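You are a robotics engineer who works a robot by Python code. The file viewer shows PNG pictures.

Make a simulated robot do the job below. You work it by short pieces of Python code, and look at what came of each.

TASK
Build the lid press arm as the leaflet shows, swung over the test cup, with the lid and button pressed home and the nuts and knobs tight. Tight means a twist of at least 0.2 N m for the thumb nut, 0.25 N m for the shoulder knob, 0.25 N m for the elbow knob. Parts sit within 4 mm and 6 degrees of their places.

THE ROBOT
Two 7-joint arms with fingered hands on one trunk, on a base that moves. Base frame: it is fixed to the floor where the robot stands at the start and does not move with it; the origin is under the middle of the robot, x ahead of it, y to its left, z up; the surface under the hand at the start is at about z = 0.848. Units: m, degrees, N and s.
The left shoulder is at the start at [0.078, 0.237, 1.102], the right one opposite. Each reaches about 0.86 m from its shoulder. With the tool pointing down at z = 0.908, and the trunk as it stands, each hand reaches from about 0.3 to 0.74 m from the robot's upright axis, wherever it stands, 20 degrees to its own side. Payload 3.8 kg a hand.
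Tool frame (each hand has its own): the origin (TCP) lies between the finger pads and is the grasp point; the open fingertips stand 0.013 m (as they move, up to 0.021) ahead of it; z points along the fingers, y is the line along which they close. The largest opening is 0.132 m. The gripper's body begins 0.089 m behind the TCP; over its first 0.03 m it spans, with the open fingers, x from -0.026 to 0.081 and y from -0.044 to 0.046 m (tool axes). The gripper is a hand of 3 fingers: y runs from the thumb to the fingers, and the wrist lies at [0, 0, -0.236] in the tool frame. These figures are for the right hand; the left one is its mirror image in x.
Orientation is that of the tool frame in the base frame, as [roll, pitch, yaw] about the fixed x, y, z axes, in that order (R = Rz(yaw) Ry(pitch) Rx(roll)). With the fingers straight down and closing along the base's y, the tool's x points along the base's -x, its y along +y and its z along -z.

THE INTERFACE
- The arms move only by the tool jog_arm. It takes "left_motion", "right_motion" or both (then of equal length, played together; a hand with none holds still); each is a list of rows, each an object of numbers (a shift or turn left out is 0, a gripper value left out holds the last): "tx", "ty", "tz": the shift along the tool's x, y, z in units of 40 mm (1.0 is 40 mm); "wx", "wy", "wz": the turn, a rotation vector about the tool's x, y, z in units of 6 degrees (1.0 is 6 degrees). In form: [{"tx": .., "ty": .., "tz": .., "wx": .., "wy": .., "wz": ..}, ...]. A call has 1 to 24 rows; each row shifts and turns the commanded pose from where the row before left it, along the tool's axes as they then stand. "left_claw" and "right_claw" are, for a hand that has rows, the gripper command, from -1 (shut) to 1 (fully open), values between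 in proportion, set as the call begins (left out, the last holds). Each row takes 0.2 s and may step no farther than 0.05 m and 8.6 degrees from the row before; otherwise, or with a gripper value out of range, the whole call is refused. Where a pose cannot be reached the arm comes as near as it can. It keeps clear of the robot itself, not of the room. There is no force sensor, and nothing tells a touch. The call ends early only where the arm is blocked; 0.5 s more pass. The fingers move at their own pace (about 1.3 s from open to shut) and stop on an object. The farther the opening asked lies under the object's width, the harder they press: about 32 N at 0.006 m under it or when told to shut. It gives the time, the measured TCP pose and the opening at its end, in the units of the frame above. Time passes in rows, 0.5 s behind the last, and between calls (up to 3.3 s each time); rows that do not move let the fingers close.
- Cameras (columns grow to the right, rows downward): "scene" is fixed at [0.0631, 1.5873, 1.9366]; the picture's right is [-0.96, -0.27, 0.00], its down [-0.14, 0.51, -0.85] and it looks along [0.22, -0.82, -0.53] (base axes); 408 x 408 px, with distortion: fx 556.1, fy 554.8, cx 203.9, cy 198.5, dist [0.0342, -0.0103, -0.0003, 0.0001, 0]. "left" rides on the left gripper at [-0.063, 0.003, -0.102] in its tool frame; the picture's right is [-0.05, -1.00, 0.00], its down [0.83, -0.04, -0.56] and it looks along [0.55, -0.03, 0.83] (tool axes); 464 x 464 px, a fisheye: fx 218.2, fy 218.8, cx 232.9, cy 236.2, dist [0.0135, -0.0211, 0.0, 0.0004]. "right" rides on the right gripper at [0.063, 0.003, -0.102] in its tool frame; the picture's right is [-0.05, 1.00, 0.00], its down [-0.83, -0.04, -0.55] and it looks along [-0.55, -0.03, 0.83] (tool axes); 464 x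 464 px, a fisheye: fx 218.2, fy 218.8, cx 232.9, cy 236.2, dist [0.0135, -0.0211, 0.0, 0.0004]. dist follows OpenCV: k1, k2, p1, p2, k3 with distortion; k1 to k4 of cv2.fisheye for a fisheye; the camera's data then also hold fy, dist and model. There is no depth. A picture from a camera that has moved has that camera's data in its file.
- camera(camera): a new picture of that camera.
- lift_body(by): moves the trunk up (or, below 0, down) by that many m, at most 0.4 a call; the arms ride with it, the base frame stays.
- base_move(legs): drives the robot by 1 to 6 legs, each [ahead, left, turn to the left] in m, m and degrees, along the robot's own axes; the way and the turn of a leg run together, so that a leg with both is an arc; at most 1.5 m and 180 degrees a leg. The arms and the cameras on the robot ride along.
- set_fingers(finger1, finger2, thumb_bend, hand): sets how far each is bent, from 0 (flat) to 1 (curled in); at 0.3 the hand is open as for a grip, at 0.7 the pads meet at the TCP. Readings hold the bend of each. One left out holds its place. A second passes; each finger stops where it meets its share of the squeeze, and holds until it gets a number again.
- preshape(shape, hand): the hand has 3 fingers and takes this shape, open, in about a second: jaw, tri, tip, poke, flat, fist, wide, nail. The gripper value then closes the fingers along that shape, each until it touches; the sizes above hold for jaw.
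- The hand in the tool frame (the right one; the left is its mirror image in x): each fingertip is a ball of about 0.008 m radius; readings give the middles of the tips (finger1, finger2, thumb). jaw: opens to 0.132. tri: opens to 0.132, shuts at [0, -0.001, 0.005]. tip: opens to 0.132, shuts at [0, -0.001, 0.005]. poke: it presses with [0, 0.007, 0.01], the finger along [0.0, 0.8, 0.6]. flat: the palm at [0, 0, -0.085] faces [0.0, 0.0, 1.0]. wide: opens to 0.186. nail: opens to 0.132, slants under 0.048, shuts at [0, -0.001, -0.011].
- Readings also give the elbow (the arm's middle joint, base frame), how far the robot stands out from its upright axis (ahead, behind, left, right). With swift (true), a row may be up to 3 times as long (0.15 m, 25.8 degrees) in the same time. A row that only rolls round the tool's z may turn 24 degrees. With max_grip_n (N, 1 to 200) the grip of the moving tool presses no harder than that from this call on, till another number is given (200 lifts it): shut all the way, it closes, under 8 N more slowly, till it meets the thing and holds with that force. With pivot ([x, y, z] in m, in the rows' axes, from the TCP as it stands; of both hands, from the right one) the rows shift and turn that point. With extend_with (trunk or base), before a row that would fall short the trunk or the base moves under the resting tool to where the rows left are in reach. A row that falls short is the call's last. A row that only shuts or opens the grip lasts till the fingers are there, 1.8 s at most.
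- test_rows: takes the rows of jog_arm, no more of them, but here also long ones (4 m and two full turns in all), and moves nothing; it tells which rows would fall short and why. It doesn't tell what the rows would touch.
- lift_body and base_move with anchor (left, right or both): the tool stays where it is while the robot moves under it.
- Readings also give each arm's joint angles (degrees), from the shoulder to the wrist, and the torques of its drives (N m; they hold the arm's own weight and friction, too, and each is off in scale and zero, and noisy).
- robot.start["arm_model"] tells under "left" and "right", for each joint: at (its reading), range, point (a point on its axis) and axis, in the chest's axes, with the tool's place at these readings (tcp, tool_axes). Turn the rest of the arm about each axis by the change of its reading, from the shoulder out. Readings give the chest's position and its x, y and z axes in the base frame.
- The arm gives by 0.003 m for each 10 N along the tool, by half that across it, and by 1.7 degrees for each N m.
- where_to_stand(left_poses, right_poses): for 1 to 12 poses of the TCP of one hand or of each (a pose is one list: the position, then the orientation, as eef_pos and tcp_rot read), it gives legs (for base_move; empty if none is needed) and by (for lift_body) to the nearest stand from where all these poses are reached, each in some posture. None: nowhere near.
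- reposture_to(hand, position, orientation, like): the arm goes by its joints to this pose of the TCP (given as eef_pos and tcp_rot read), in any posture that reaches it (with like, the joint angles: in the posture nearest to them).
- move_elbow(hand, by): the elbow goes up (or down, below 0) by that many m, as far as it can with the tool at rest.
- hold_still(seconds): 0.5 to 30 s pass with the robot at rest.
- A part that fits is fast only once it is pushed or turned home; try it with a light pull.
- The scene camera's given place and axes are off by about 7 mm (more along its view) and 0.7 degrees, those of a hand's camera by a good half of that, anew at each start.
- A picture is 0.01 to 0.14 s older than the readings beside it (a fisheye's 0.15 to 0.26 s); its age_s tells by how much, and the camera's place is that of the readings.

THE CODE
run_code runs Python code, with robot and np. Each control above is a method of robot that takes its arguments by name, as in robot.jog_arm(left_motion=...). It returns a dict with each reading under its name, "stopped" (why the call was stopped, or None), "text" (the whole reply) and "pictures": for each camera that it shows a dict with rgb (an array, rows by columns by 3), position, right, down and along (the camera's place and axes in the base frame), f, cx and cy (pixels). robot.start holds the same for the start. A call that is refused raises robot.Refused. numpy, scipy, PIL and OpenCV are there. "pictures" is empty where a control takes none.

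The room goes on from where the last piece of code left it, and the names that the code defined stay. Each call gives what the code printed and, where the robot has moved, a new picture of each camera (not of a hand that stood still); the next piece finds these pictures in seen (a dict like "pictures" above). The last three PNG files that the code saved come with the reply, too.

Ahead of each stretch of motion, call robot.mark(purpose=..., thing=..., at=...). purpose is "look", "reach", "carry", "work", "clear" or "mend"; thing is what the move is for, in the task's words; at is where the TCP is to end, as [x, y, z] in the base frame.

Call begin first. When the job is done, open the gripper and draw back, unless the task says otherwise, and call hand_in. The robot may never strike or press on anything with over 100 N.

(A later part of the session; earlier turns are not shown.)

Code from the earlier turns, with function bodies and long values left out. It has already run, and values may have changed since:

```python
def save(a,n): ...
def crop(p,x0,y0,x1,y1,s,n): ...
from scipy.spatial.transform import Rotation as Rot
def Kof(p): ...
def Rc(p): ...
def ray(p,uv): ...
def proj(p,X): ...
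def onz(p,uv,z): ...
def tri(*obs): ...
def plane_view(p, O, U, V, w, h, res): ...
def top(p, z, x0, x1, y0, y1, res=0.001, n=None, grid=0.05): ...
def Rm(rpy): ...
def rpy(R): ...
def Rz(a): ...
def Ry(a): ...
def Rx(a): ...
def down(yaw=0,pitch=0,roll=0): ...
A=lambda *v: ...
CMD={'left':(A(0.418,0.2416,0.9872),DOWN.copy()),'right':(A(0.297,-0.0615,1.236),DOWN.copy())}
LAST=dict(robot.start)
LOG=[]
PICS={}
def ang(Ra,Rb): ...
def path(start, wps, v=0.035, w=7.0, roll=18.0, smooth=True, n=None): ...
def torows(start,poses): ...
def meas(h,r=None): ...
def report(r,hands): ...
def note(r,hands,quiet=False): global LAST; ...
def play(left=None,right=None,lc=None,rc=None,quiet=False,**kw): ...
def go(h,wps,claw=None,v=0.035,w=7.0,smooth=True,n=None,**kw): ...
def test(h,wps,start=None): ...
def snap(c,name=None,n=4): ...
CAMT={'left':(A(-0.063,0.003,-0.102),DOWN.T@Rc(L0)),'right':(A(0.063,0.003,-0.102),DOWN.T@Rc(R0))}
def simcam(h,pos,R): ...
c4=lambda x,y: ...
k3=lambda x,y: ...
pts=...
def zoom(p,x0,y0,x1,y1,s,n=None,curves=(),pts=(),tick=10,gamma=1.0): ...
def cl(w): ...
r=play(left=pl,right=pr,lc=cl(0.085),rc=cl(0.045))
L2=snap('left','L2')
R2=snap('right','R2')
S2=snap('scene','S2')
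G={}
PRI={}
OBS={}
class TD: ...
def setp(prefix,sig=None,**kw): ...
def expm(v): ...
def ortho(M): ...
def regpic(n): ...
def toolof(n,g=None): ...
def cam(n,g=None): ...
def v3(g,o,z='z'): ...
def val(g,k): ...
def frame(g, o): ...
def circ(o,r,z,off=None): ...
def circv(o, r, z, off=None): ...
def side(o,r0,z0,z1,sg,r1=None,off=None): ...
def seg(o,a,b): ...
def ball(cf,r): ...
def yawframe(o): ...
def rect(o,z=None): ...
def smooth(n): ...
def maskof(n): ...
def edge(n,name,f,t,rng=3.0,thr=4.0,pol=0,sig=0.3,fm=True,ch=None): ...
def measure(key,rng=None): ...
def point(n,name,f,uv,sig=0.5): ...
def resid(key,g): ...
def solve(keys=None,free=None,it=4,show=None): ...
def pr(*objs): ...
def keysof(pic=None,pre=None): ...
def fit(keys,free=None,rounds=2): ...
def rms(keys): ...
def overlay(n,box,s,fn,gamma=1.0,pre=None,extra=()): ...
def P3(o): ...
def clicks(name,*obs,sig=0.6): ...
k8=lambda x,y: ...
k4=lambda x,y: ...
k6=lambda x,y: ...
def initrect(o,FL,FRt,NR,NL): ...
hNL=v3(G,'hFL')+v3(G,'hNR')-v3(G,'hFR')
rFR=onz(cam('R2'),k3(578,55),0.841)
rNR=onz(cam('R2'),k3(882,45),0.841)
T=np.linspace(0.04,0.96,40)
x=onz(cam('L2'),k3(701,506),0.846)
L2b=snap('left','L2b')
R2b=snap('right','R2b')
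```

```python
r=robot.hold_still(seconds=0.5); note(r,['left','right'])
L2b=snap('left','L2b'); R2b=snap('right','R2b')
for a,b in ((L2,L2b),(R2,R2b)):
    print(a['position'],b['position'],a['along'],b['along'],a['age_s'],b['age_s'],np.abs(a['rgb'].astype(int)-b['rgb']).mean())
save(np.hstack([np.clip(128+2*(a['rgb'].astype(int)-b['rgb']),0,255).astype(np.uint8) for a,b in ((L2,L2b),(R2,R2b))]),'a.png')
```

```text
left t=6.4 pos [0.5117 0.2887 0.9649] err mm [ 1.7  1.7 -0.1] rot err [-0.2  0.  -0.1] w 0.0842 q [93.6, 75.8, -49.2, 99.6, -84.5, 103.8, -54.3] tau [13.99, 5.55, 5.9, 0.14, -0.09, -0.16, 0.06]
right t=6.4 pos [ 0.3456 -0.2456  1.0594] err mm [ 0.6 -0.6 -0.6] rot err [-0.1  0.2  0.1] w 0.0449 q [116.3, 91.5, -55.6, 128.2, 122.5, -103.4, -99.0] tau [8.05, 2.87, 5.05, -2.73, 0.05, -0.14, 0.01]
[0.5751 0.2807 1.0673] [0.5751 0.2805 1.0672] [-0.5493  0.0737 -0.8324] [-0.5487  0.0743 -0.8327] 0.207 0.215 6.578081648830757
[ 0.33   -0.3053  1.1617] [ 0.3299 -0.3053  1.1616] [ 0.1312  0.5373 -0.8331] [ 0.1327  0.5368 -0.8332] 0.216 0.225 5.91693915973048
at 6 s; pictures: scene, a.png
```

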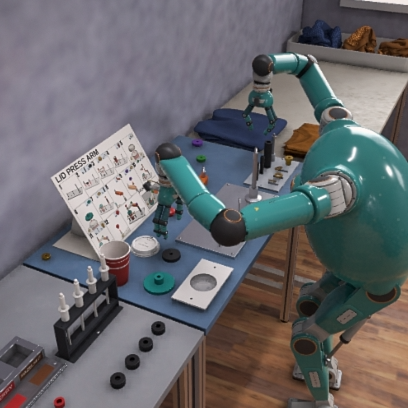

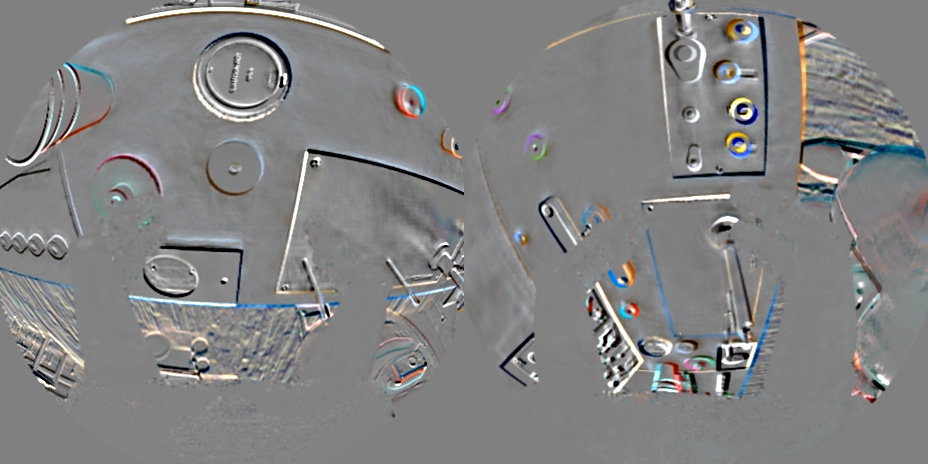

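```python
for n in ('L1','L2','R2'):
    for a in 'xyz': PRI['p'+n+'.t'+a]=(0,0.004); PRI['p'+n+'.r'+a]=(0,0.03)
PSIG=[0.0005,0.001]
for n in ('L0','R0'):
    for a in 'xyz': PRI['p'+n+'.t'+a]=(0,PSIG[0]); PRI['p'+n+'.r'+a]=(0,PSIG[1])
solve(it=4)
for a,b in (('L2','L2b'),('R2','R2b')):
    for k in keysof(a):
        o=OBS[k]
        if 'pt' not in o: edge(b,k[1],o['f'],o['t0'],rng=3.5,thr=o['thr'],fm=o['fm'])
for k in [k for k in OBS if 't' in OBS[k] and (len(OBS[k]['t'])<8 or k in(('L2','base_near'),('L2b','base_near'),('R2','base_near'),('R2b','base_near'),('L0','base_near')))]: del OBS[k]
fit(keysof(),rounds=3)
pr('mleft','mright','mscene','base','hold','rack','pad','pL0','pL1','pL2','pL2b','pR0','pR2','pR2b')
PICS['L0']['tips']=robot.start['left_fingertips']; PICS['R0']['tips']=robot.start['right_fingertips']
PICS['L2b']['tips']=LAST['left_fingertips']; PICS['R2b']['tips']=LAST['right_fingertips']
def tipf(n,i): 
    def f(g):
        o,T=toolof(n,g); return o+T@np.array(PICS[n]['tips'][i])
    return f
ims=[]
for n in ('L0','L2b','R0','R2b'):
    ims.append(overlay(n,(70,170,400,280),4,None,pre='zzz',extra=[ball(tipf(n,i),0.008)(G,cam(n)['position'],np.arange(0,361,10.)) for i in range(3)]))
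save(np.vstack(ims[:2]),'a.png'); save(np.vstack(ims[2:]),'b.png')
```

```text
mleft tx=-0.2(1.3) ty=1.2(1.4) tz=-3.3(1.9) rx=-7.0(1.8) ry=-5.6(1.9) rz=-0.3(2.5)
mright tx=-4.7(1.0) ty=4.9(1.2) tz=0.6(2.0) rx=-2.2(1.5) ry=2.1(2.3) rz=2.7(2.6)
mscene tx=-6.3(5.2) ty=0.6(5.3) tz=-9.9(5.0) rx=-3.3(2.2) ry=5.0(2.6) rz=0.1(2.8)
base x=381.9(0.9) y=34.2(0.8) z=849.1(2.1) a=-196.4(2.9) hx=104.9(0.3) hy=200.7(0.6)
hold x=377.7(1.6) y=399.5(1.7) z=856.6(2.1) a=-195.9(3.0) hx=53.4(0.2) hy=97.4(0.3)
rack x=291.6(1.1) y=-316.0(1.1) z=846.1(2.2) a=-195.6(3.0) hx=70.2(0.4) hy=125.4(0.6)
pad x=512.3(1.3) y=287.9(1.4) z=848.8(2.2) r=29.3(0.1) ri=5.0(0.0) z0=838.7(2.2)
pL0 tx=0.6(0.4) ty=0.5(0.4) tz=0.3(0.4) rx=-0.5(0.8) ry=-0.4(0.9) rz=0.0(0.8)
pL1 tx=-3.1(2.3) ty=0.6(1.8) tz=-0.0(2.7) rx=-5.9(8.2) ry=8.7(8.0) rz=-1.6(3.6)
pL2 tx=0.5(0.4) ty=-3.1(0.4) tz=0.3(0.5) rx=1.9(1.0) ry=-15.1(2.1) rz=-0.3(0.9)
pL2b tx=-0.6(0.4) ty=-0.3(0.4) tz=-0.3(0.4) rx=0.7(0.8) ry=0.4(0.9) rz=-0.1(0.8)
pR0 tx=0.3(0.5) ty=-0.0(0.5) tz=0.3(0.5) rx=-0.2(1.0) ry=-0.4(1.0) rz=-1.0(0.8)
pR2 tx=-0.5(0.9) ty=2.0(0.6) tz=4.4(0.5) rx=1.4(1.7) ry=1.5(3.6) rz=-25.9(1.1)
pR2b tx=-0.2(0.5) ty=-0.2(0.5) tz=-0.4(0.5) rx=-0.3(1.0) ry=0.3(1.0) rz=1.0(0.8)
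at 6 s; pictures: a.png, b.png
```

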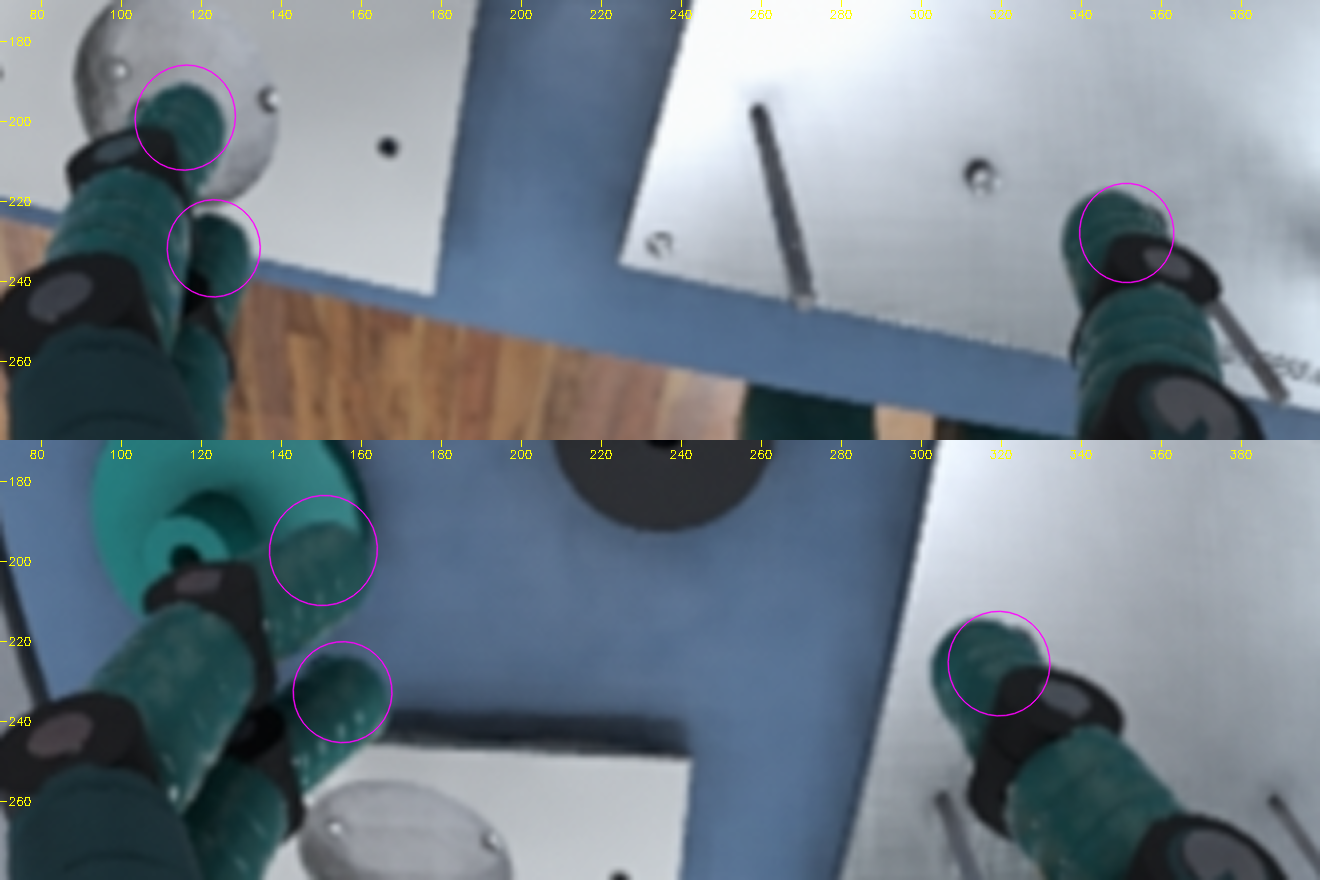

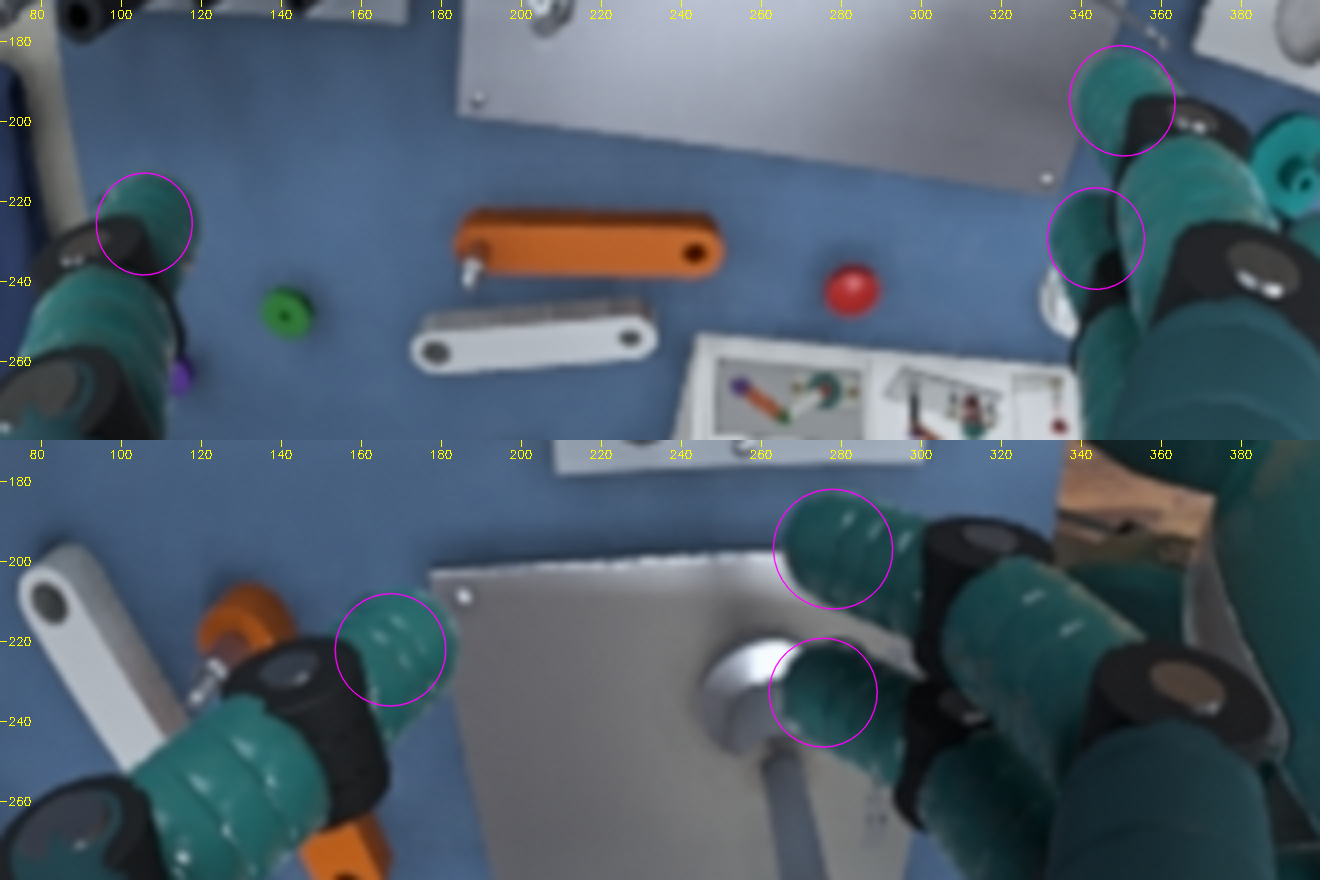

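```python
setp('tip',f=(0.0073,0.001),t=(0.008,0.001))
def addtips(n,sig=0.7):
    c=cam(n)
    for i in range(3):
        f=ball(tipf(n,i),'tip.t' if i==2 else 'tip.f'); t=np.arange(0,360,6.); uv=proj(c,f(G,c['position'],t)); u0=proj(c,tipf(n,i)(G)); d=uv-u0
        inw=np.sign(232-u0[0]); a=np.degrees(np.arctan2(-d[:,1],d[:,0]*inw))
        ok=(a>-25)&(a<(115 if abs(PICS[n]['tips'][i][1])>0.06 else 85)); 
        edge(n,'tip%d'%i,f,t[ok],rng=5,thr=6,fm=False,sig=sig)
for n in ('L0','L2b','R0','R2b'): addtips(n)
setp('z',plate=(0.848,0.001)); PRI['base.z']=(0.848,0.0012)
fit(keysof(),rounds=2)
pr('mleft','mright','mscene','base','hold','rack','pad','tip','pL0','pL2b','pR0','pR2b'); rms(keysof(None,'tip'))
ims=[overlay(n,(70,170,400,280),4,None,pre='tip') for n in ('L0','L2b','R0','R2b')]
save(np.vstack(ims[:2]),'a.png'); save(np.vstack(ims[2:]),'b.png')
zoom(R2b,190,0,310,190,7,'c.png',gamma=0.7)
```

```text
mleft tx=-2.8(0.2) ty=-0.6(0.2) tz=-3.9(0.3) rx=-7.7(1.7) ry=-7.8(1.1) rz=2.7(1.0)
mright tx=-4.2(0.2) ty=4.1(0.2) tz=0.8(0.4) rx=-4.1(1.2) ry=1.1(1.2) rz=6.6(1.1)
mscene tx=-0.7(3.5) ty=-0.1(2.8) tz=-9.4(4.6) rx=-3.3(2.2) ry=7.3(1.9) rz=3.1(2.1)
base x=383.2(0.4) y=33.1(0.3) z=849.7(0.5) a=-200.2(1.1) hx=104.8(0.2) hy=200.5(0.2)
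hold x=380.5(0.5) y=398.3(0.5) z=857.3(0.6) a=-199.6(1.4) hx=53.4(0.1) hy=97.3(0.2)
rack x=291.7(0.5) y=-316.1(0.6) z=846.6(0.7) a=-199.6(1.2) hx=70.1(0.2) hy=125.1(0.3)
pad x=514.6(0.4) y=286.2(0.4) z=849.5(0.6) r=29.3(0.1) ri=5.0(0.0) z0=839.5(0.7)
tip f=7.5(0.1) t=8.5(0.2)
pL0 tx=0.2(0.3) ty=0.6(0.3) tz=0.2(0.3) rx=-0.3(0.8) ry=-0.3(0.9) rz=-0.0(0.8)
pL2b tx=-0.6(0.4) ty=-0.1(0.4) tz=-0.4(0.4) rx=0.8(0.8) ry=0.2(0.9) rz=-0.2(0.8)
pR0 tx=0.8(0.4) ty=-0.1(0.4) tz=0.3(0.4) rx=-0.5(0.9) ry=-1.0(0.9) rz=-0.9(0.8)
pR2b tx=-0.4(0.4) ty=-0.4(0.4) tz=-0.4(0.4) rx=-0.9(0.9) ry=0.5(0.9) rz=0.9(0.8)
L0/tip0 23 0.57; L0/tip1 23 0.70; L0/tip2 23 0.28; L2b/tip0 17 1.85; L2b/tip1 17 1.12; L2b/tip2 18 0.13; R0/tip0 22 1.86; R0/tip1 24 0.99; R0/tip2 23 0.36; R2b/tip0 18 0.47; R2b/tip1 18 1.23; R2b/tip2 13 0.30
at 6 s; pictures: a.png, b.png, c.png
```

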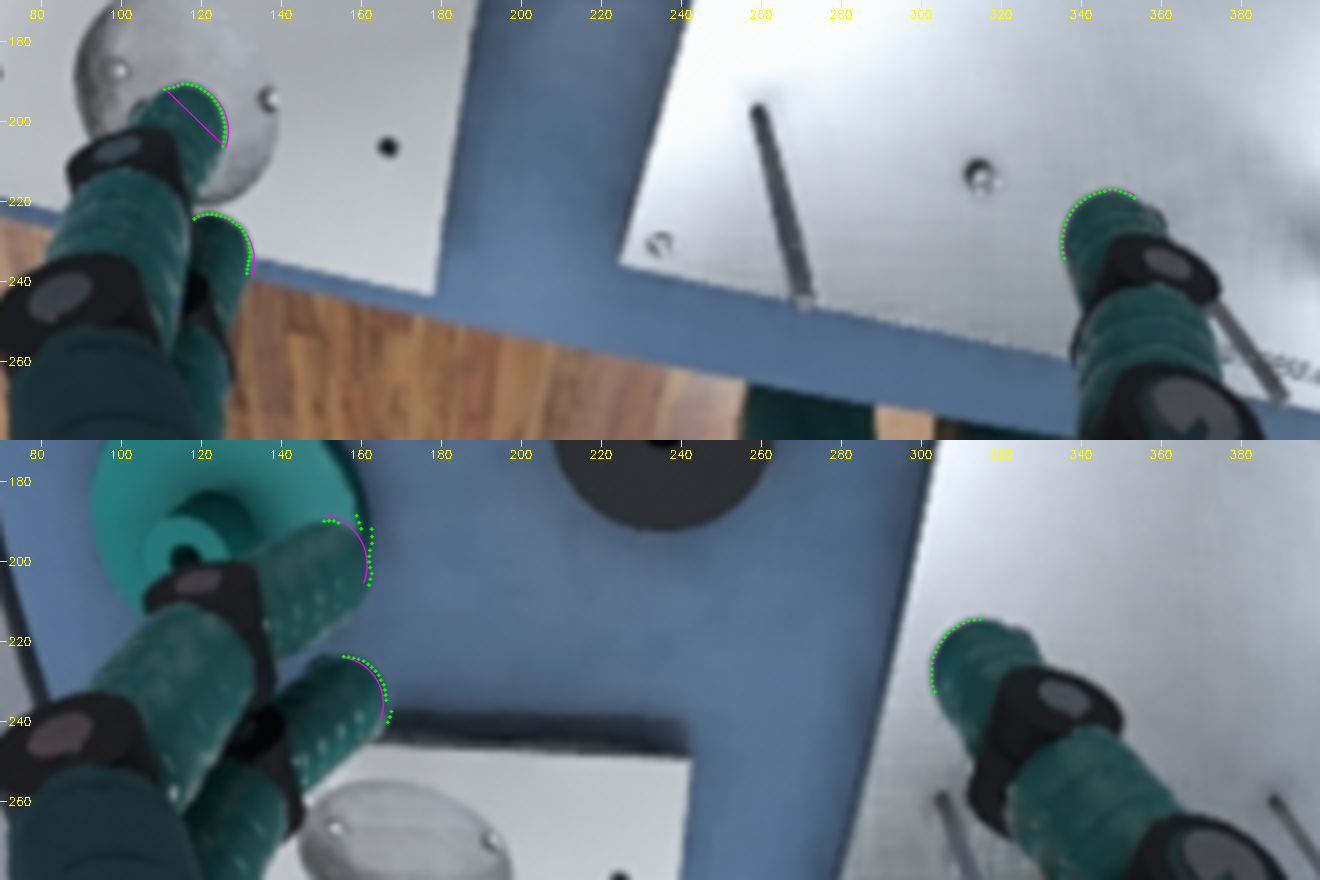

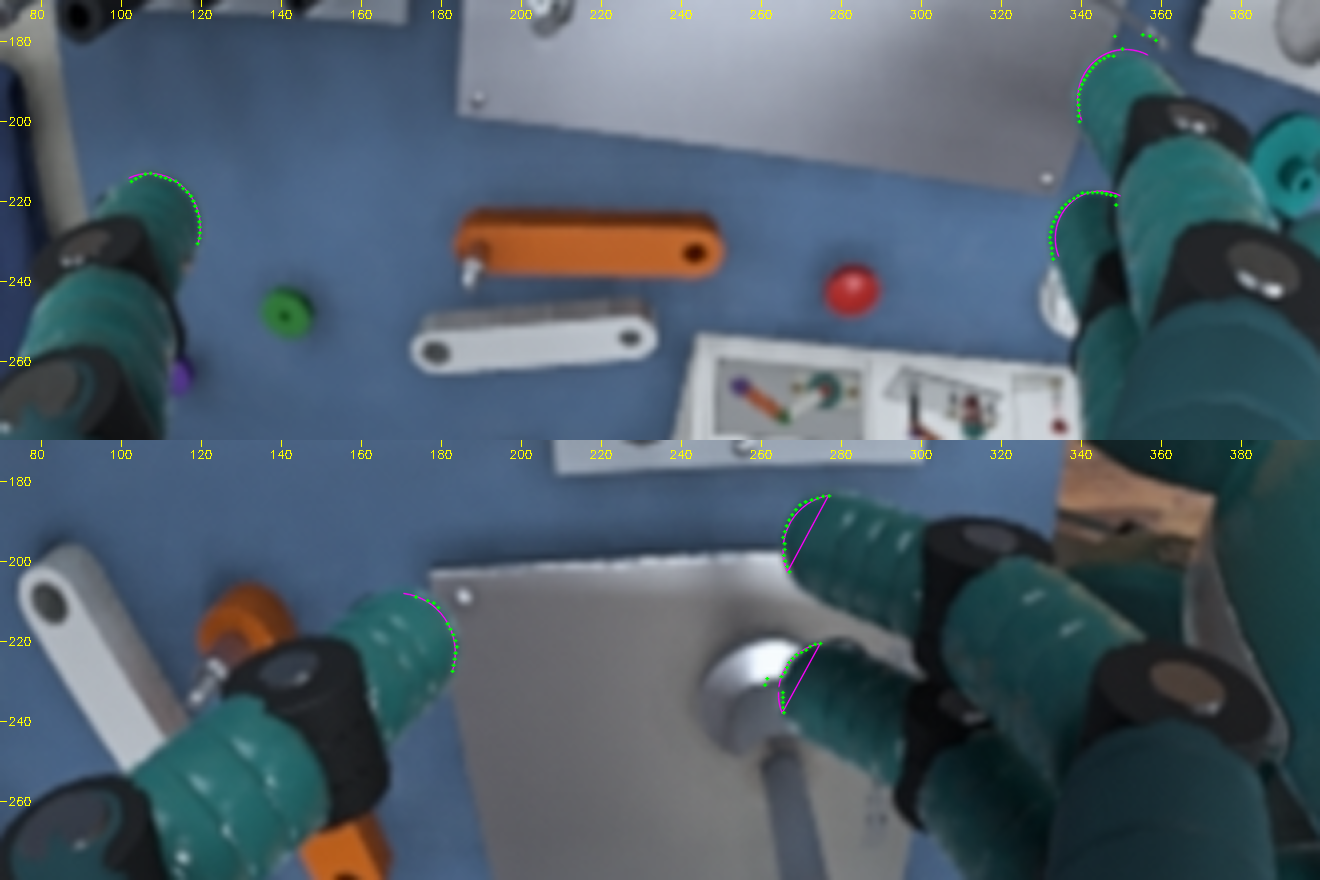

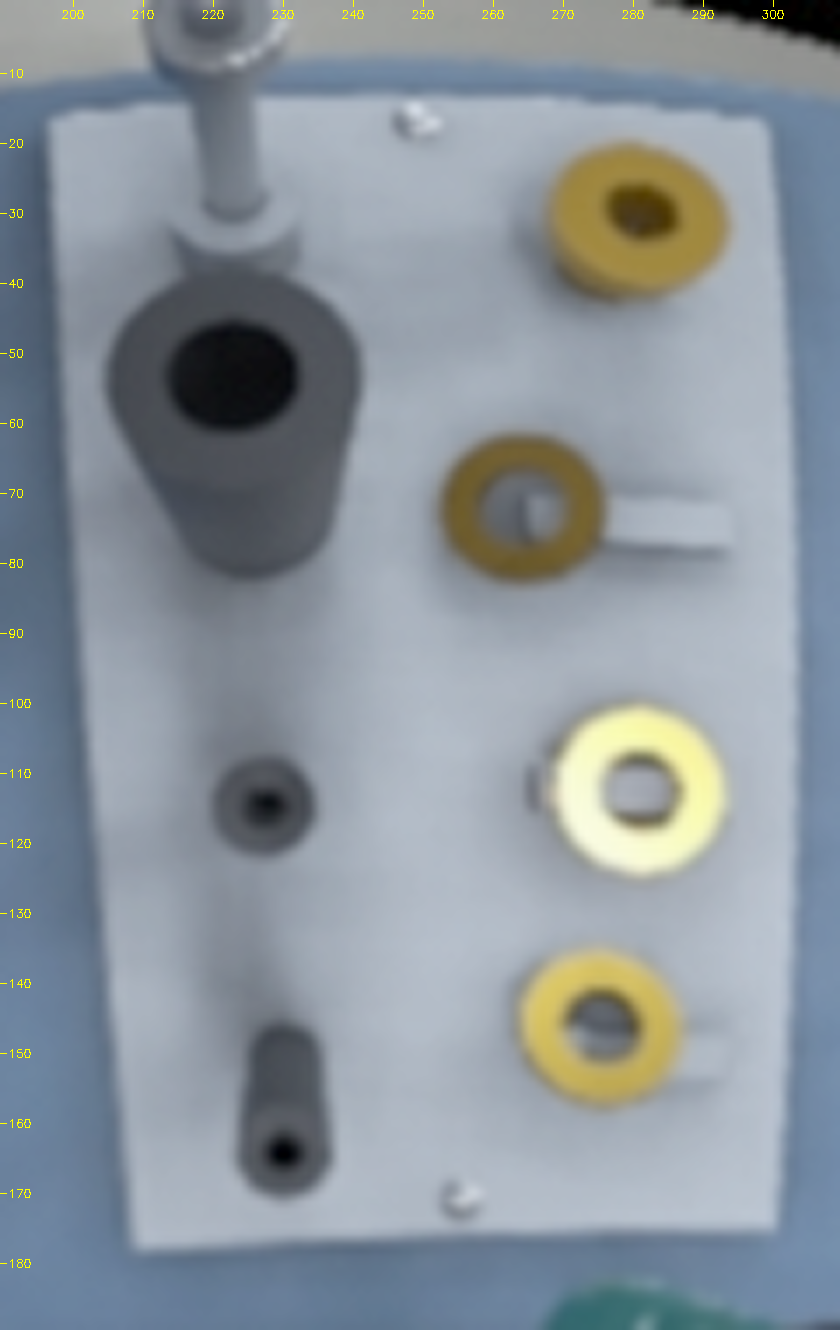

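```python
for k in keysof(None,'tip'): OBS[k]['sig']=2.0
TL=np.linspace(0.08,0.92,14)
def tube(o,pics,z0='rack.z',rng=2.0,hole=True):
    for n in pics:
        for sg in (1,-1): edge(n,o+'_s%d'%sg,side(o,o+'.r',z0,o+'.z',sg),TL,rng=rng,fm=False)
        edge(n,o+'_t',circv(o,o+'.r',o+'.z'),np.arange(110,251,14.),rng=rng,fm=False)
        edge(n,o+'_b',circv(o,o+'.r',z0),np.arange(-60,61,15.),rng=rng,fm=False)
        if hole: edge(n,o+'_h',circ(o,o+'.ri',o+'.z'),np.arange(0,360,20.),rng=1.5,fm=False,thr=2)
k9=lambda x,y:(60+x/9-.44,100+y/9-.44)
for o,a,b,rr,ri in (('sp1',(230,164.2),k9(757,635),0.008,0.0035),('sp2',(227.7,114.6),k9(548,622),0.008,0.0035),('sleeve',(222.8,53.2),k9(270,663),0.017,0.008)):
    X,e=tri((cam('R2b'),a),(cam('R0'),b)); print(o,X,e); setp(o,x=X[0],y=X[1],z=X[2],r=rr,ri=ri); tube(o,['R2b','R0'])
for k in ('sp2_s1','sp2_s-1','sp2_b'): del OBS[('R2b',k)]
edge('R2b','sp2_t',circ('sp2','sp2.r','sp2.z'),np.arange(0,360,15.),fm=False)
del OBS[('R2b','sleeve_t')]
solve(keysof())
X=v3(G,'studLt'); setp('stL',x=X[0],y=X[1],z=X[2],r=0.003); X=v3(G,'studRt'); setp('stR',x=X[0],y=X[1],z=X[2],r=0.003)
for n in ('L0','L2b','R0','R2b'):
    for o in ('stL','stR'):
        if n=='R2b' and o=='stR': continue
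        for sg in (1,-1): edge(n,o+'_s%d'%sg,side(o,o+'.r','base.z',o+'.z',sg),np.linspace(0.08,0.85,20),rng=1.3,fm=n[0]=='L')
X=onz(cam('R0'),k3(648,447),0.875); X2=onz(cam('R0'),k3(620,515),1.06); print(X,X2)
setp('post',x=X[0],y=X[1],r=0.007,z0=0.89,z1=1.03)
for n in ('L0','R0','R2b','S1'):
    for sg in (1,-1): edge(n,'post_s%d'%sg,side('post','post.r',0.895,1.0,sg),np.linspace(0.0,1,20),rng=3,fm=n[0]!='S')
fit(keysof(),rounds=3)
pr('mleft','mright','base','rack','pad','sp1','sp2','sleeve','stL','stR','post','pin','studLt','studRt','hhL','hhR'); rms([k for k in OBS if k[1][:2] in('sp','st','po','sl')])
overlay('R2b',(190,20,310,370),4,'a.png'); overlay('R0',(60,120,380,200),4,'b.png'); overlay('L0',(240,170,464,320),6,'c.png')
```

```text
sp1 [ 0.3433 -0.2398  0.923 ] [0.0001 0.0001]
sp2 [ 0.3319 -0.2936  0.9219] [0. 0.]
sleeve [ 0.3205 -0.3531  0.9545] [0.0001 0.0001]
[ 0.3258 -0.092   0.875 ] [ 0.3202 -0.0914  1.06  ]
mleft tx=-2.2(0.4) ty=-0.2(0.4) tz=-3.3(0.7) rx=-5.8(1.5) ry=-7.5(1.2) rz=2.6(1.2)
mright tx=-4.7(0.4) ty=4.3(0.4) tz=1.5(0.7) rx=-3.8(1.1) ry=1.3(1.1) rz=6.8(1.3)
base x=383.3(0.4) y=33.5(0.4) z=849.1(0.7) a=-200.2(1.3) hx=104.8(0.2) hy=200.5(0.2)
rack x=291.7(0.6) y=-315.6(0.7) z=846.4(0.8) a=-199.5(1.5) hx=69.9(0.2) hy=124.9(0.3)
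pad x=514.5(0.5) y=286.6(0.5) z=848.8(0.8) r=29.3(0.1) ri=5.0(0.0) z0=838.8(0.8)
sp1 x=343.3(0.5) y=-239.2(0.5) z=921.1(0.9) r=7.6(0.1) ri=2.7(0.2)
sp2 x=332.4(0.5) y=-293.2(0.6) z=920.5(1.2) r=7.7(0.1) ri=2.9(0.1)
sleeve x=320.4(0.6) y=-351.4(0.7) z=958.4(1.0) r=15.4(0.1) ri=8.0(0.1)
stL x=378.3(0.5) y=209.8(0.4) z=946.2(20.0) r=2.8(0.0)
stR x=347.4(0.8) y=59.6(0.9) z=942.5(19.7) r=2.7(0.1)
post x=327.0(0.4) y=-93.2(0.5) r=7.9(0.1) z0=890.0(0.0) z1=1030.0(0.0)
pin x=363.2(0.8) y=135.1(0.8) z=853.5(1.3)
studLt x=377.8(0.9) y=208.8(0.6) z=946.1(1.1)
studRt x=348.3(0.8) y=60.5(0.9) z=943.3(1.0)
hhL x=395.6(1.0) y=472.9(1.4) z=857.2(1.4)
hhR x=365.6(0.9) y=323.1(0.8) z=857.3(1.3)
L0/studLb 2 0.13; R0/studLb 2 0.11; L2/studLb 2 0.16; L0/studLt 2 0.29; R0/studLt 2 0.37; L2/studLt 2 0.57; L0/studRt 2 0.22; R0/studRt 2 0.37; L2/studRt 2 0.02; S1/studRt 2 0.17; R2/slv 2 0.08; R0/slv 2 0.12; S1/slv 2 0.56; R2b/sp1_s1 14 0.17; R2b/sp1_s-1 14 0.14; R2b/sp1_t 11 0.12; R2b/sp1_b 9 0.12; R2b/sp1_h 18 0.10; R0/sp1_s1 14 0.25; R0/sp1_s-1 14 0.22; R0/sp1_t 11 0.74; R0/sp1_b 9 0.31; R0/sp1_h 8 0.68; R2b/sp2_t 24 0.17; R2b/sp2_h 18 0.23; R0/sp2_s1 14 0.30; R0/sp2_s-1 14 0.30; R0/sp2_t 11 0.68; R0/sp2_b 9 0.33; R0/sp2_h 8 0.69; R2b/sleeve_s1 14 0.20; R2b/sleeve_s-1 14 0.18; R2b/sleeve_b 9 0.13; R2b/sleeve_h 18 0.08; R0/sleeve_s1 12 0.31; R0/sleeve_s-1 14 0.31; R0/sleeve_t 11 0.31; R0/sleeve_b 9 0.37; R0/sleeve_h 13 0.40; L0/stL_s1 20 0.20; L0/stL_s-1 20 0.18; L0/stR_s1 9 0.38; L0/stR_s-1 13 0.27; L2b/stL_s1 17 0.41; L2b/stL_s-1 19 0.34; L2b/stR_s1 20 0.17; L2b/stR_s-1 19 0.23; R0/stL_s1 18 0.36; R0/stL_s-1 17 0.32; R0/stR_s1 20 0.22; R0/stR_s-1 20 0.24; R2b/stL_s1 18 0.44; R2b/stL_s-1 18 0.29; L0/post_s1 17 0.93; L0/post_s-1 14 0.91; R0/post_s1 20 0.31; R0/post_s-1 20 0.18; R2b/post_s1 20 0.74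; R2b/post_s-1 20 0.13; S1/post_s1 20 1.39; S1/post_s-1 8 1.41
at 6 s; pictures: a.png, b.png, c.png
```

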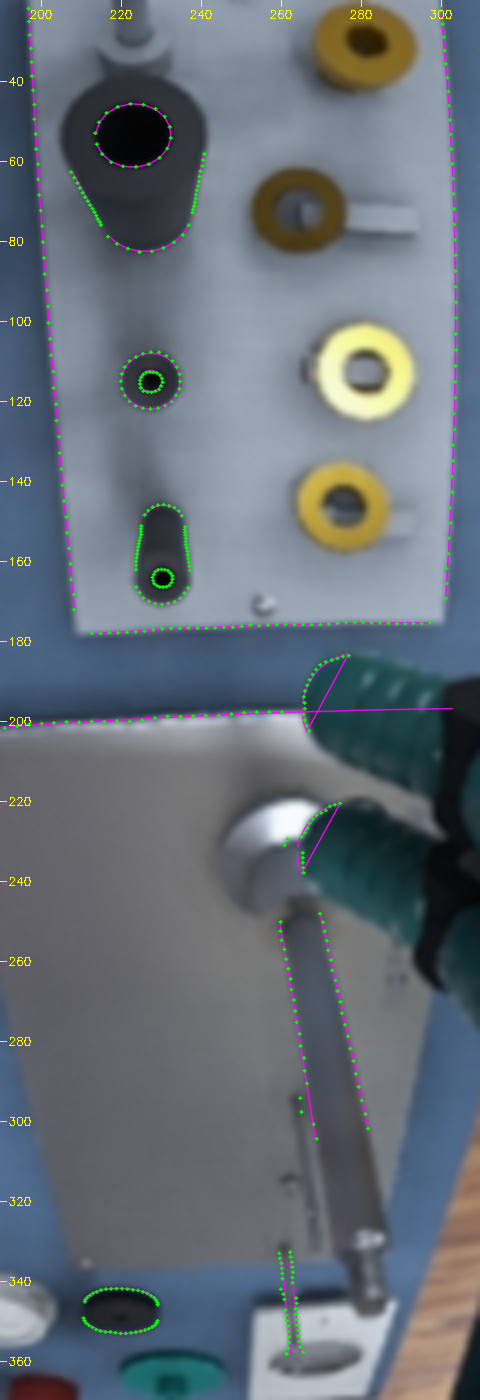

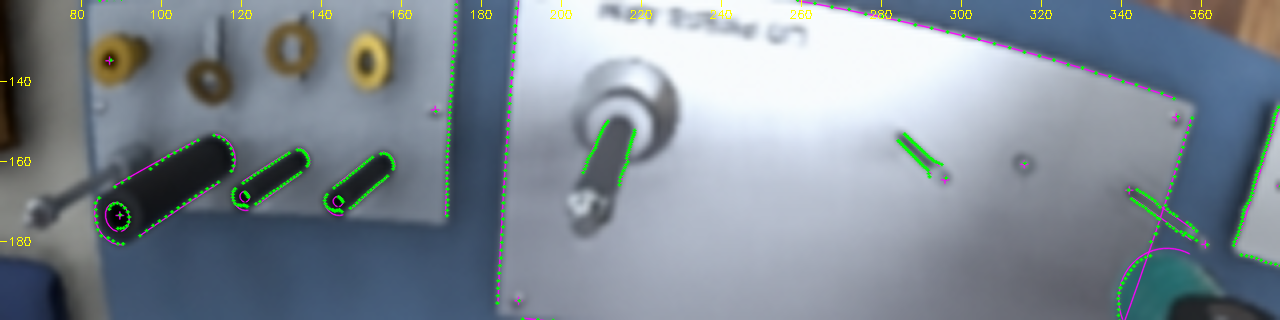

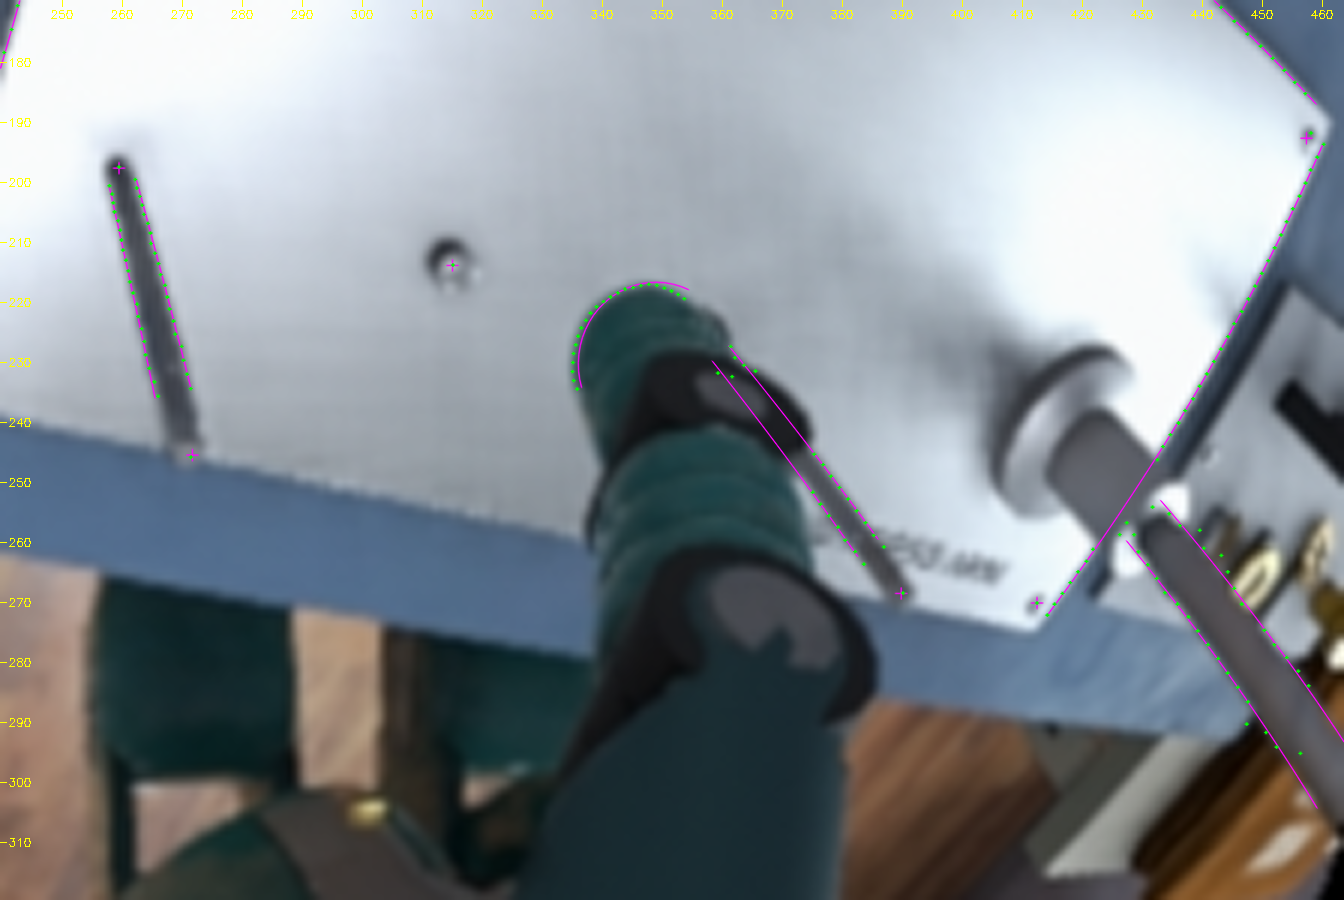

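```python
for k in [k for k in OBS if k[1].startswith('post_s') and k[0] in('S1',)]: del OBS[k]
SETTLED=[LAST['time_s']]
def settle():
    if SETTLED[0]!=LAST['time_s']:
        r=robot.hold_still(seconds=0.5); note(r,[],True); SETTLED[0]=r['time_s']
def shot(c,name,n=4):
    settle(); p=snap(c,name,n)
    if c!='scene': p['tips']=LAST[c+'_fingertips']
    regpic(name); return p
def now(h):
    p=robot.camera(camera=h)['pictures'][h]; t,M=CAMT[h]; R=ortho(Rc(p))@M.T; return p['position']-R@t,R
def sync(h,verbose=True):
    p,R=now(h)
    if verbose: print('sync',h,'cam-cmd',np.round((p-CMD[h][0])*1000,1),np.round(np.degrees(Rot.from_matrix(R@CMD[h][1].T).as_rotvec()),2),'read-cam',np.round((meas(h)[0]-p)*1000,1))
    CMD[h]=(p,R)
sync('left'); sync('right')
YAW=np.degrees(G['base.a'])
Rl=down(YAW); Rr=down(YAW+90)
tl=v3(G,'pad',0.8535)-Rl@A(0,0.0012,0); tr=v3(G,'sp1',0.914)-Rr@A(0,0.0026,0)
robot.mark(purpose='reach',thing='black pad and spacer',at=tl.tolist())
pl=path(CMD['left'],[(tl+A(0,0,0.03),Rl),(tl,Rl,0.015)],v=0.03,n=8)
pr_=path(CMD['right'],[(tr+A(0,0,0.04),Rr),(tr,Rr,0.015)],v=0.03,n=8)
r=play(left=pl,right=pr_,lc=cl(0.075),rc=cl(0.03))
shot('left','L3'); shot('right','R3')
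for h,n in (('left','L3'),('right','R3')): print(toolof(n)[0]-CMD[h][0],LAST[h+'_fingertips'])
edge('L3','pad_o',circv('pad','pad.r','pad.z'),np.r_[130:231:8.],fm=False); edge('L3','pad_b',circv('pad','pad.r','pad.z0'),np.arange(-50,51,8.),fm=False)
overlay('L3',(110,110,360,320),5,'a.png',gamma=0.7)
tube('sp1',['R3'])
overlay('R3',(150,100,320,290),6,'b.png',gamma=0.7)
```

```text
sync left cam-cmd [2.8 2.1 0.1] [-0.36 -0.06 -0.18] read-cam [-1.1 -0.4 -0.2]
sync right cam-cmd [-0.2  1.  -0.4] [ 0.01  0.06 -0.04] read-cam [ 0.8 -1.6 -0.2]
left t=9.2 pos [0.5117 0.2849 0.8638] err mm [-2.6 -0.5 10.3] rot err [ 1.8 -1.1  0.4] w 0.0747 q [83.9, 73.2, -53.3, 102.9, -94.2, 93.7, -52.5] tau [4.89, 4.17, 0.35, -0.16, 0.19, -0.91, -0.12]
right t=9.2 pos [ 0.347  -0.2415  0.9147] err mm [ 1.2 -1.8  0.7] rot err [ 0.1 -0.1 -0. ] w 0.0295 q [99.6, 91.0, -65.5, 139.1, 101.2, -85.3, -96.2] tau [7.56, 5.15, 5.2, -1.09, -0.05, -0.03, -0.06]
[-0.0015  0.0002  0.0111] [[-0.0121, 0.0449, 0.0053], [0.0118, 0.0448, 0.0064], [-0.0001, -0.046, 0.0042]]
[ 0.0015 -0.0009  0.0012] [[0.0117, 0.0231, 0.0046], [-0.0116, 0.0229, 0.0048], [0.0002, -0.0237, 0.0035]]
at 10 s; pictures: scene, right, left, a.png, b.png
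```

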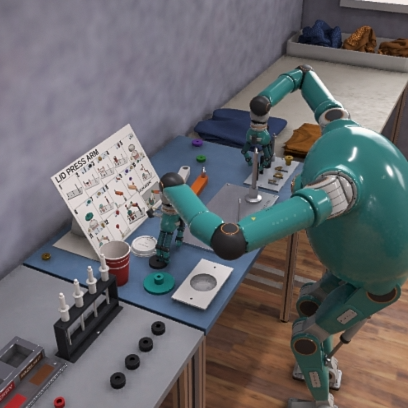

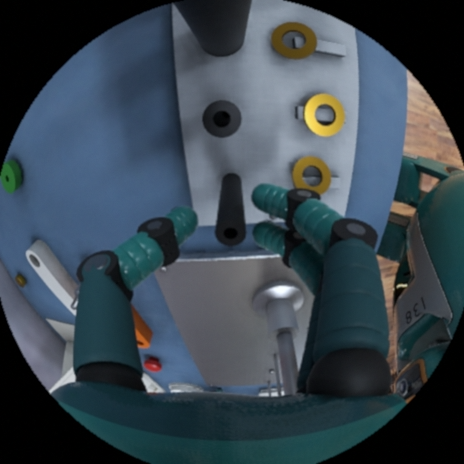

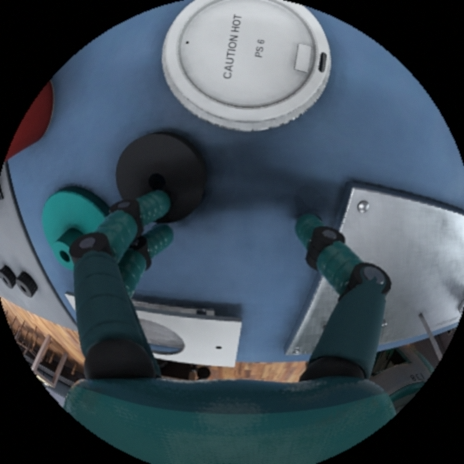

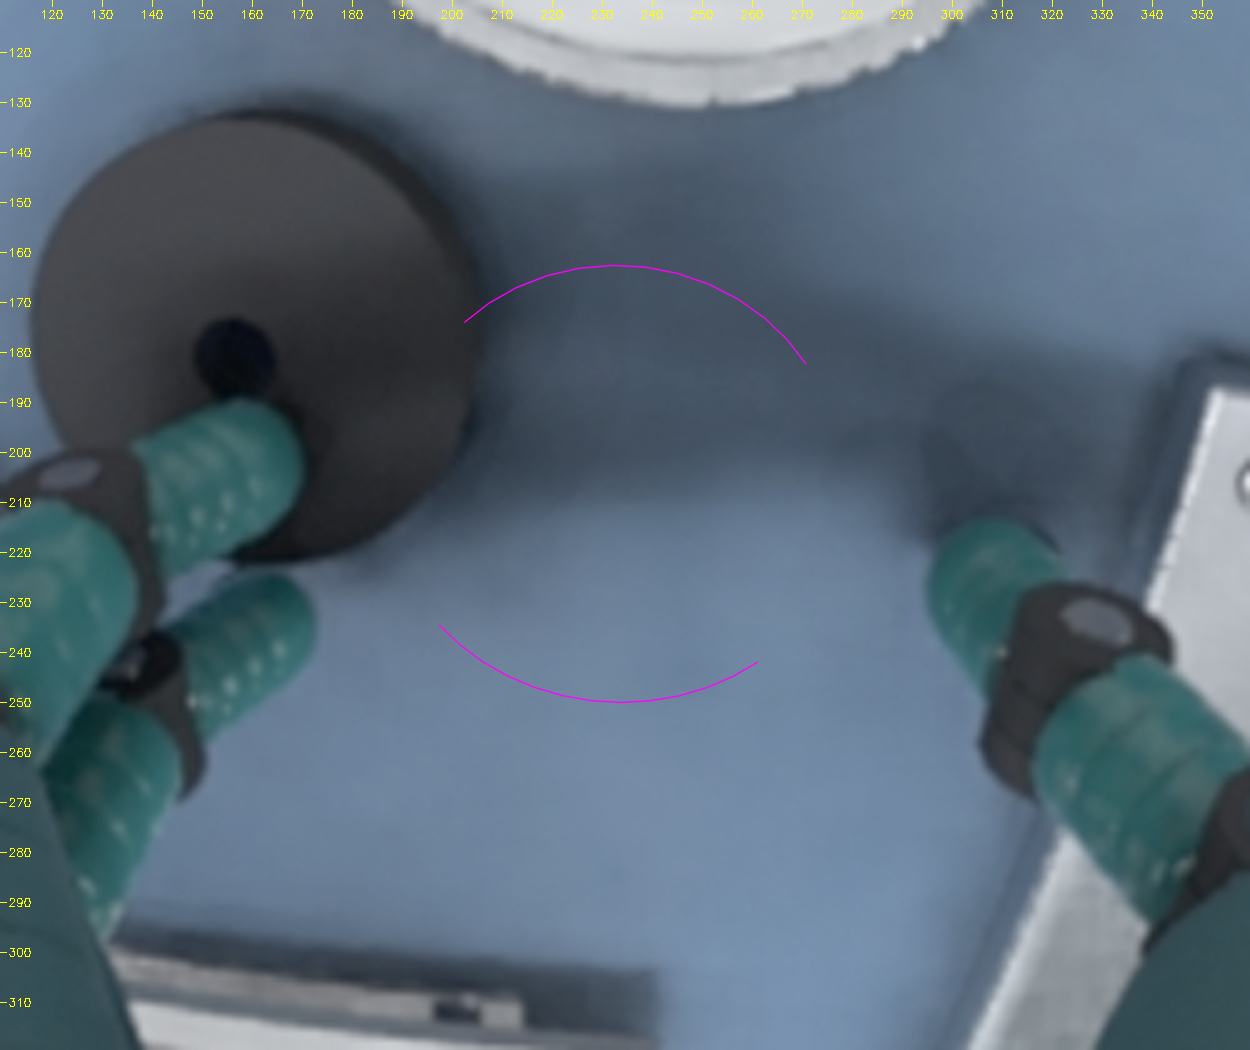

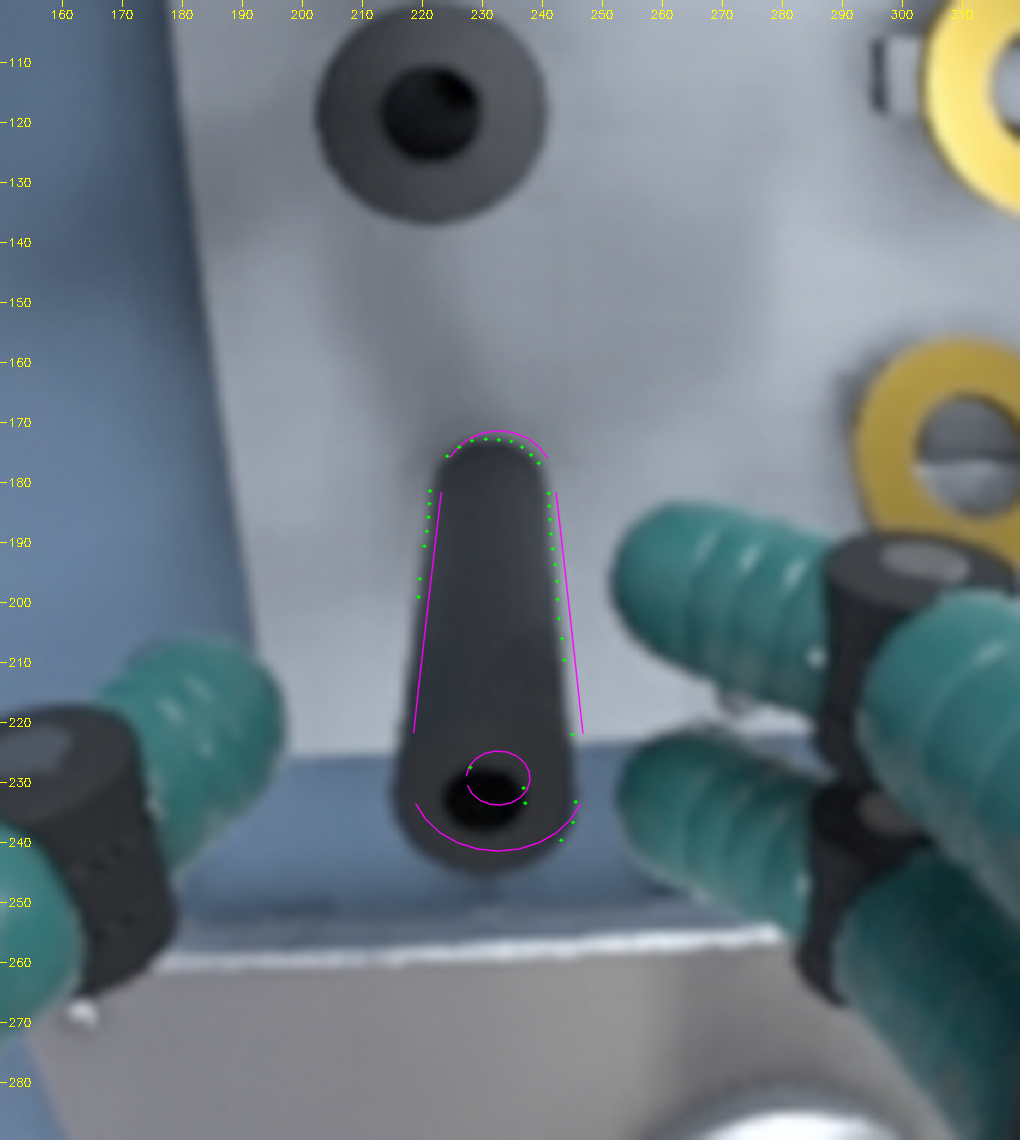

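```python
for d,c,p in LOG: print(d['time_s'],d['chest position'],np.array(d['chest axes']).round(3).tolist(),d['robot x, y, heading'],d['trunk travel left (down, up)'],d['left_elbow'],d['right_elbow'],d['stopped'])
print(r['text'])
for q in pl: print(q[0],rpy(q[1]))
print(torows(LOG[-3][1]['left'],pl)[:2])
S3=snap('scene','S3')
save(np.hstack([zoom(S2,120,160,240,300,5),zoom(S3,120,160,240,300,5)]),'a.png')
```

```text
2.7 [0.0348, -0.0017, 1.0979] [[0.912, 0.0, -0.409], [0.0, 1.0, 0.0], [0.409, 0.0, 0.912]] [-0.0017, 0.0034, 0.1] [-0.4, 0.082] [0.309, 0.4619, 1.057] [0.3107, -0.3229, 1.324] None
5.9 [0.0328, 0.0002, 1.1013] [[0.915, 0.0, -0.404], [0.0, 1.0, 0.0], [0.404, 0.0, 0.915]] [-0.0017, 0.0034, 0.1] [-0.4, 0.082] [0.2918, 0.4766, 1.1274] [0.2257, -0.5053, 1.2129] None
6.4 [0.0328, 0.0002, 1.1013] [[0.915, 0.0, -0.404], [0.0, 1.0, 0.0], [0.404, 0.0, 0.915]] [-0.0017, 0.0034, 0.1] [-0.4, 0.082] [0.2918, 0.4766, 1.1274] [0.2257, -0.5053, 1.2129] None
9.2 [0.032, -0.0007, 1.099] [[0.915, 0.0, -0.403], [0.0, 1.0, 0.001], [0.403, -0.001, 0.915]] [-0.0017, 0.0034, 0.1] [-0.4, 0.082] [0.2909, 0.4799, 1.0817] [0.2317, -0.5127, 1.1699] None
9.7 [0.032, -0.0008, 1.099] [[0.915, 0.0, -0.403], [0.0, 1.0, 0.001], [0.403, -0.001, 0.915]] [-0.0017, 0.0034, 0.1] [-0.4, 0.082] [0.2909, 0.4799, 1.0817] [0.23, -0.5148, 1.1662] None
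time_s: 9.2
left_eef_pos: [0.5117, 0.2849, 0.8638]
left_tcp_rot: [178.0, 0.7, 168.9]
left_width: 0.0747
left_shape: jaw
left_bend: [0.47, 0.47, 0.47]
left_fingertips: [[-0.0121, 0.0449, 0.0053], [0.0118, 0.0448, 0.0064], [-0.0001, -0.046, 0.0042]]
left_joint angles: [83.9, 73.2, -53.3, 102.9, -94.2, 93.7, -52.5]
left_joint torques: [4.89, 4.17, 0.35, -0.16, 0.19, -0.91, -0.12]
left_elbow: [0.2909, 0.4799, 1.0817]
right_eef_pos: [0.347, -0.2415, 0.9147]
right_tcp_rot: [-179.9, 0.1, -101.5]
right_width: 0.0295
right_shape: jaw
right_bend: [0.61, 0.61, 0.61]
right_fingertips: [[0.0117, 0.0231, 0.0046], [-0.0116, 0.0229, 0.0048], [0.0002, -0.0237, 0.0035]]
right_joint angles: [99.6, 91.0, -65.5, 139.1, 101.2, -85.3, -96.2]
right_joint torques: [7.56, 5.15, 5.2, -1.09, -0.05, -0.03, -0.06]
right_elbow: [0.2317, -0.5127, 1.1699]
left joints allow a turn about the tool's z of: [110.0, -220.0]
right joints allow a turn about the tool's z of: [270.0, -70.0]
trunk travel left (down, up): [-0.4, 0.082]
robot x, y, heading: [-0.0017, 0.0034, 0.1]
stands out: [0.597, 0.28, 0.55, 0.582]
chest position: [0.032, -0.0007, 1.099]
chest axes: [[0.9151, 0.0003, -0.4033], [0.0, 1.0, 0.0008], [0.4033, -0.0007, 0.9151]]
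[0.513  0.2887 0.955 ] [-179.7007    0.1125  168.7808]
[0.5134 0.2878 0.9348] [-179.7854    0.0808  168.71  ]
[0.5137 0.2868 0.9145] [-179.8701    0.049   168.6392]
[0.5141 0.2859 0.8943] [-179.9547    0.0171  168.5685]
[0.5143 0.2854 0.8788] [180.       0.     168.5306]
[0.5143 0.2854 0.8687] [180.       0.     168.5306]
[0.5143 0.2854 0.8586] [180.       0.     168.5306]
[0.5143 0.2854 0.8535] [180.       0.     168.5306]
[{'tx': -0.06563250493832622, 'ty': 0.05545781382539592, 'tz': 0.25072090809584174, 'wx': 0.04992269431541294, 'wy': -0.018657311465961827, 'wz': 0.03658013699978399}, {'tx': -0.012277026780926152, 'ty': -0.01810276882463932, 'tz': 0.5055114318325633, 'wx': -0.01409874699080526, 'wy': 0.005334955923388947, 'wz': 0.01177975131315831}]
at 10 s; pictures: a.png
```

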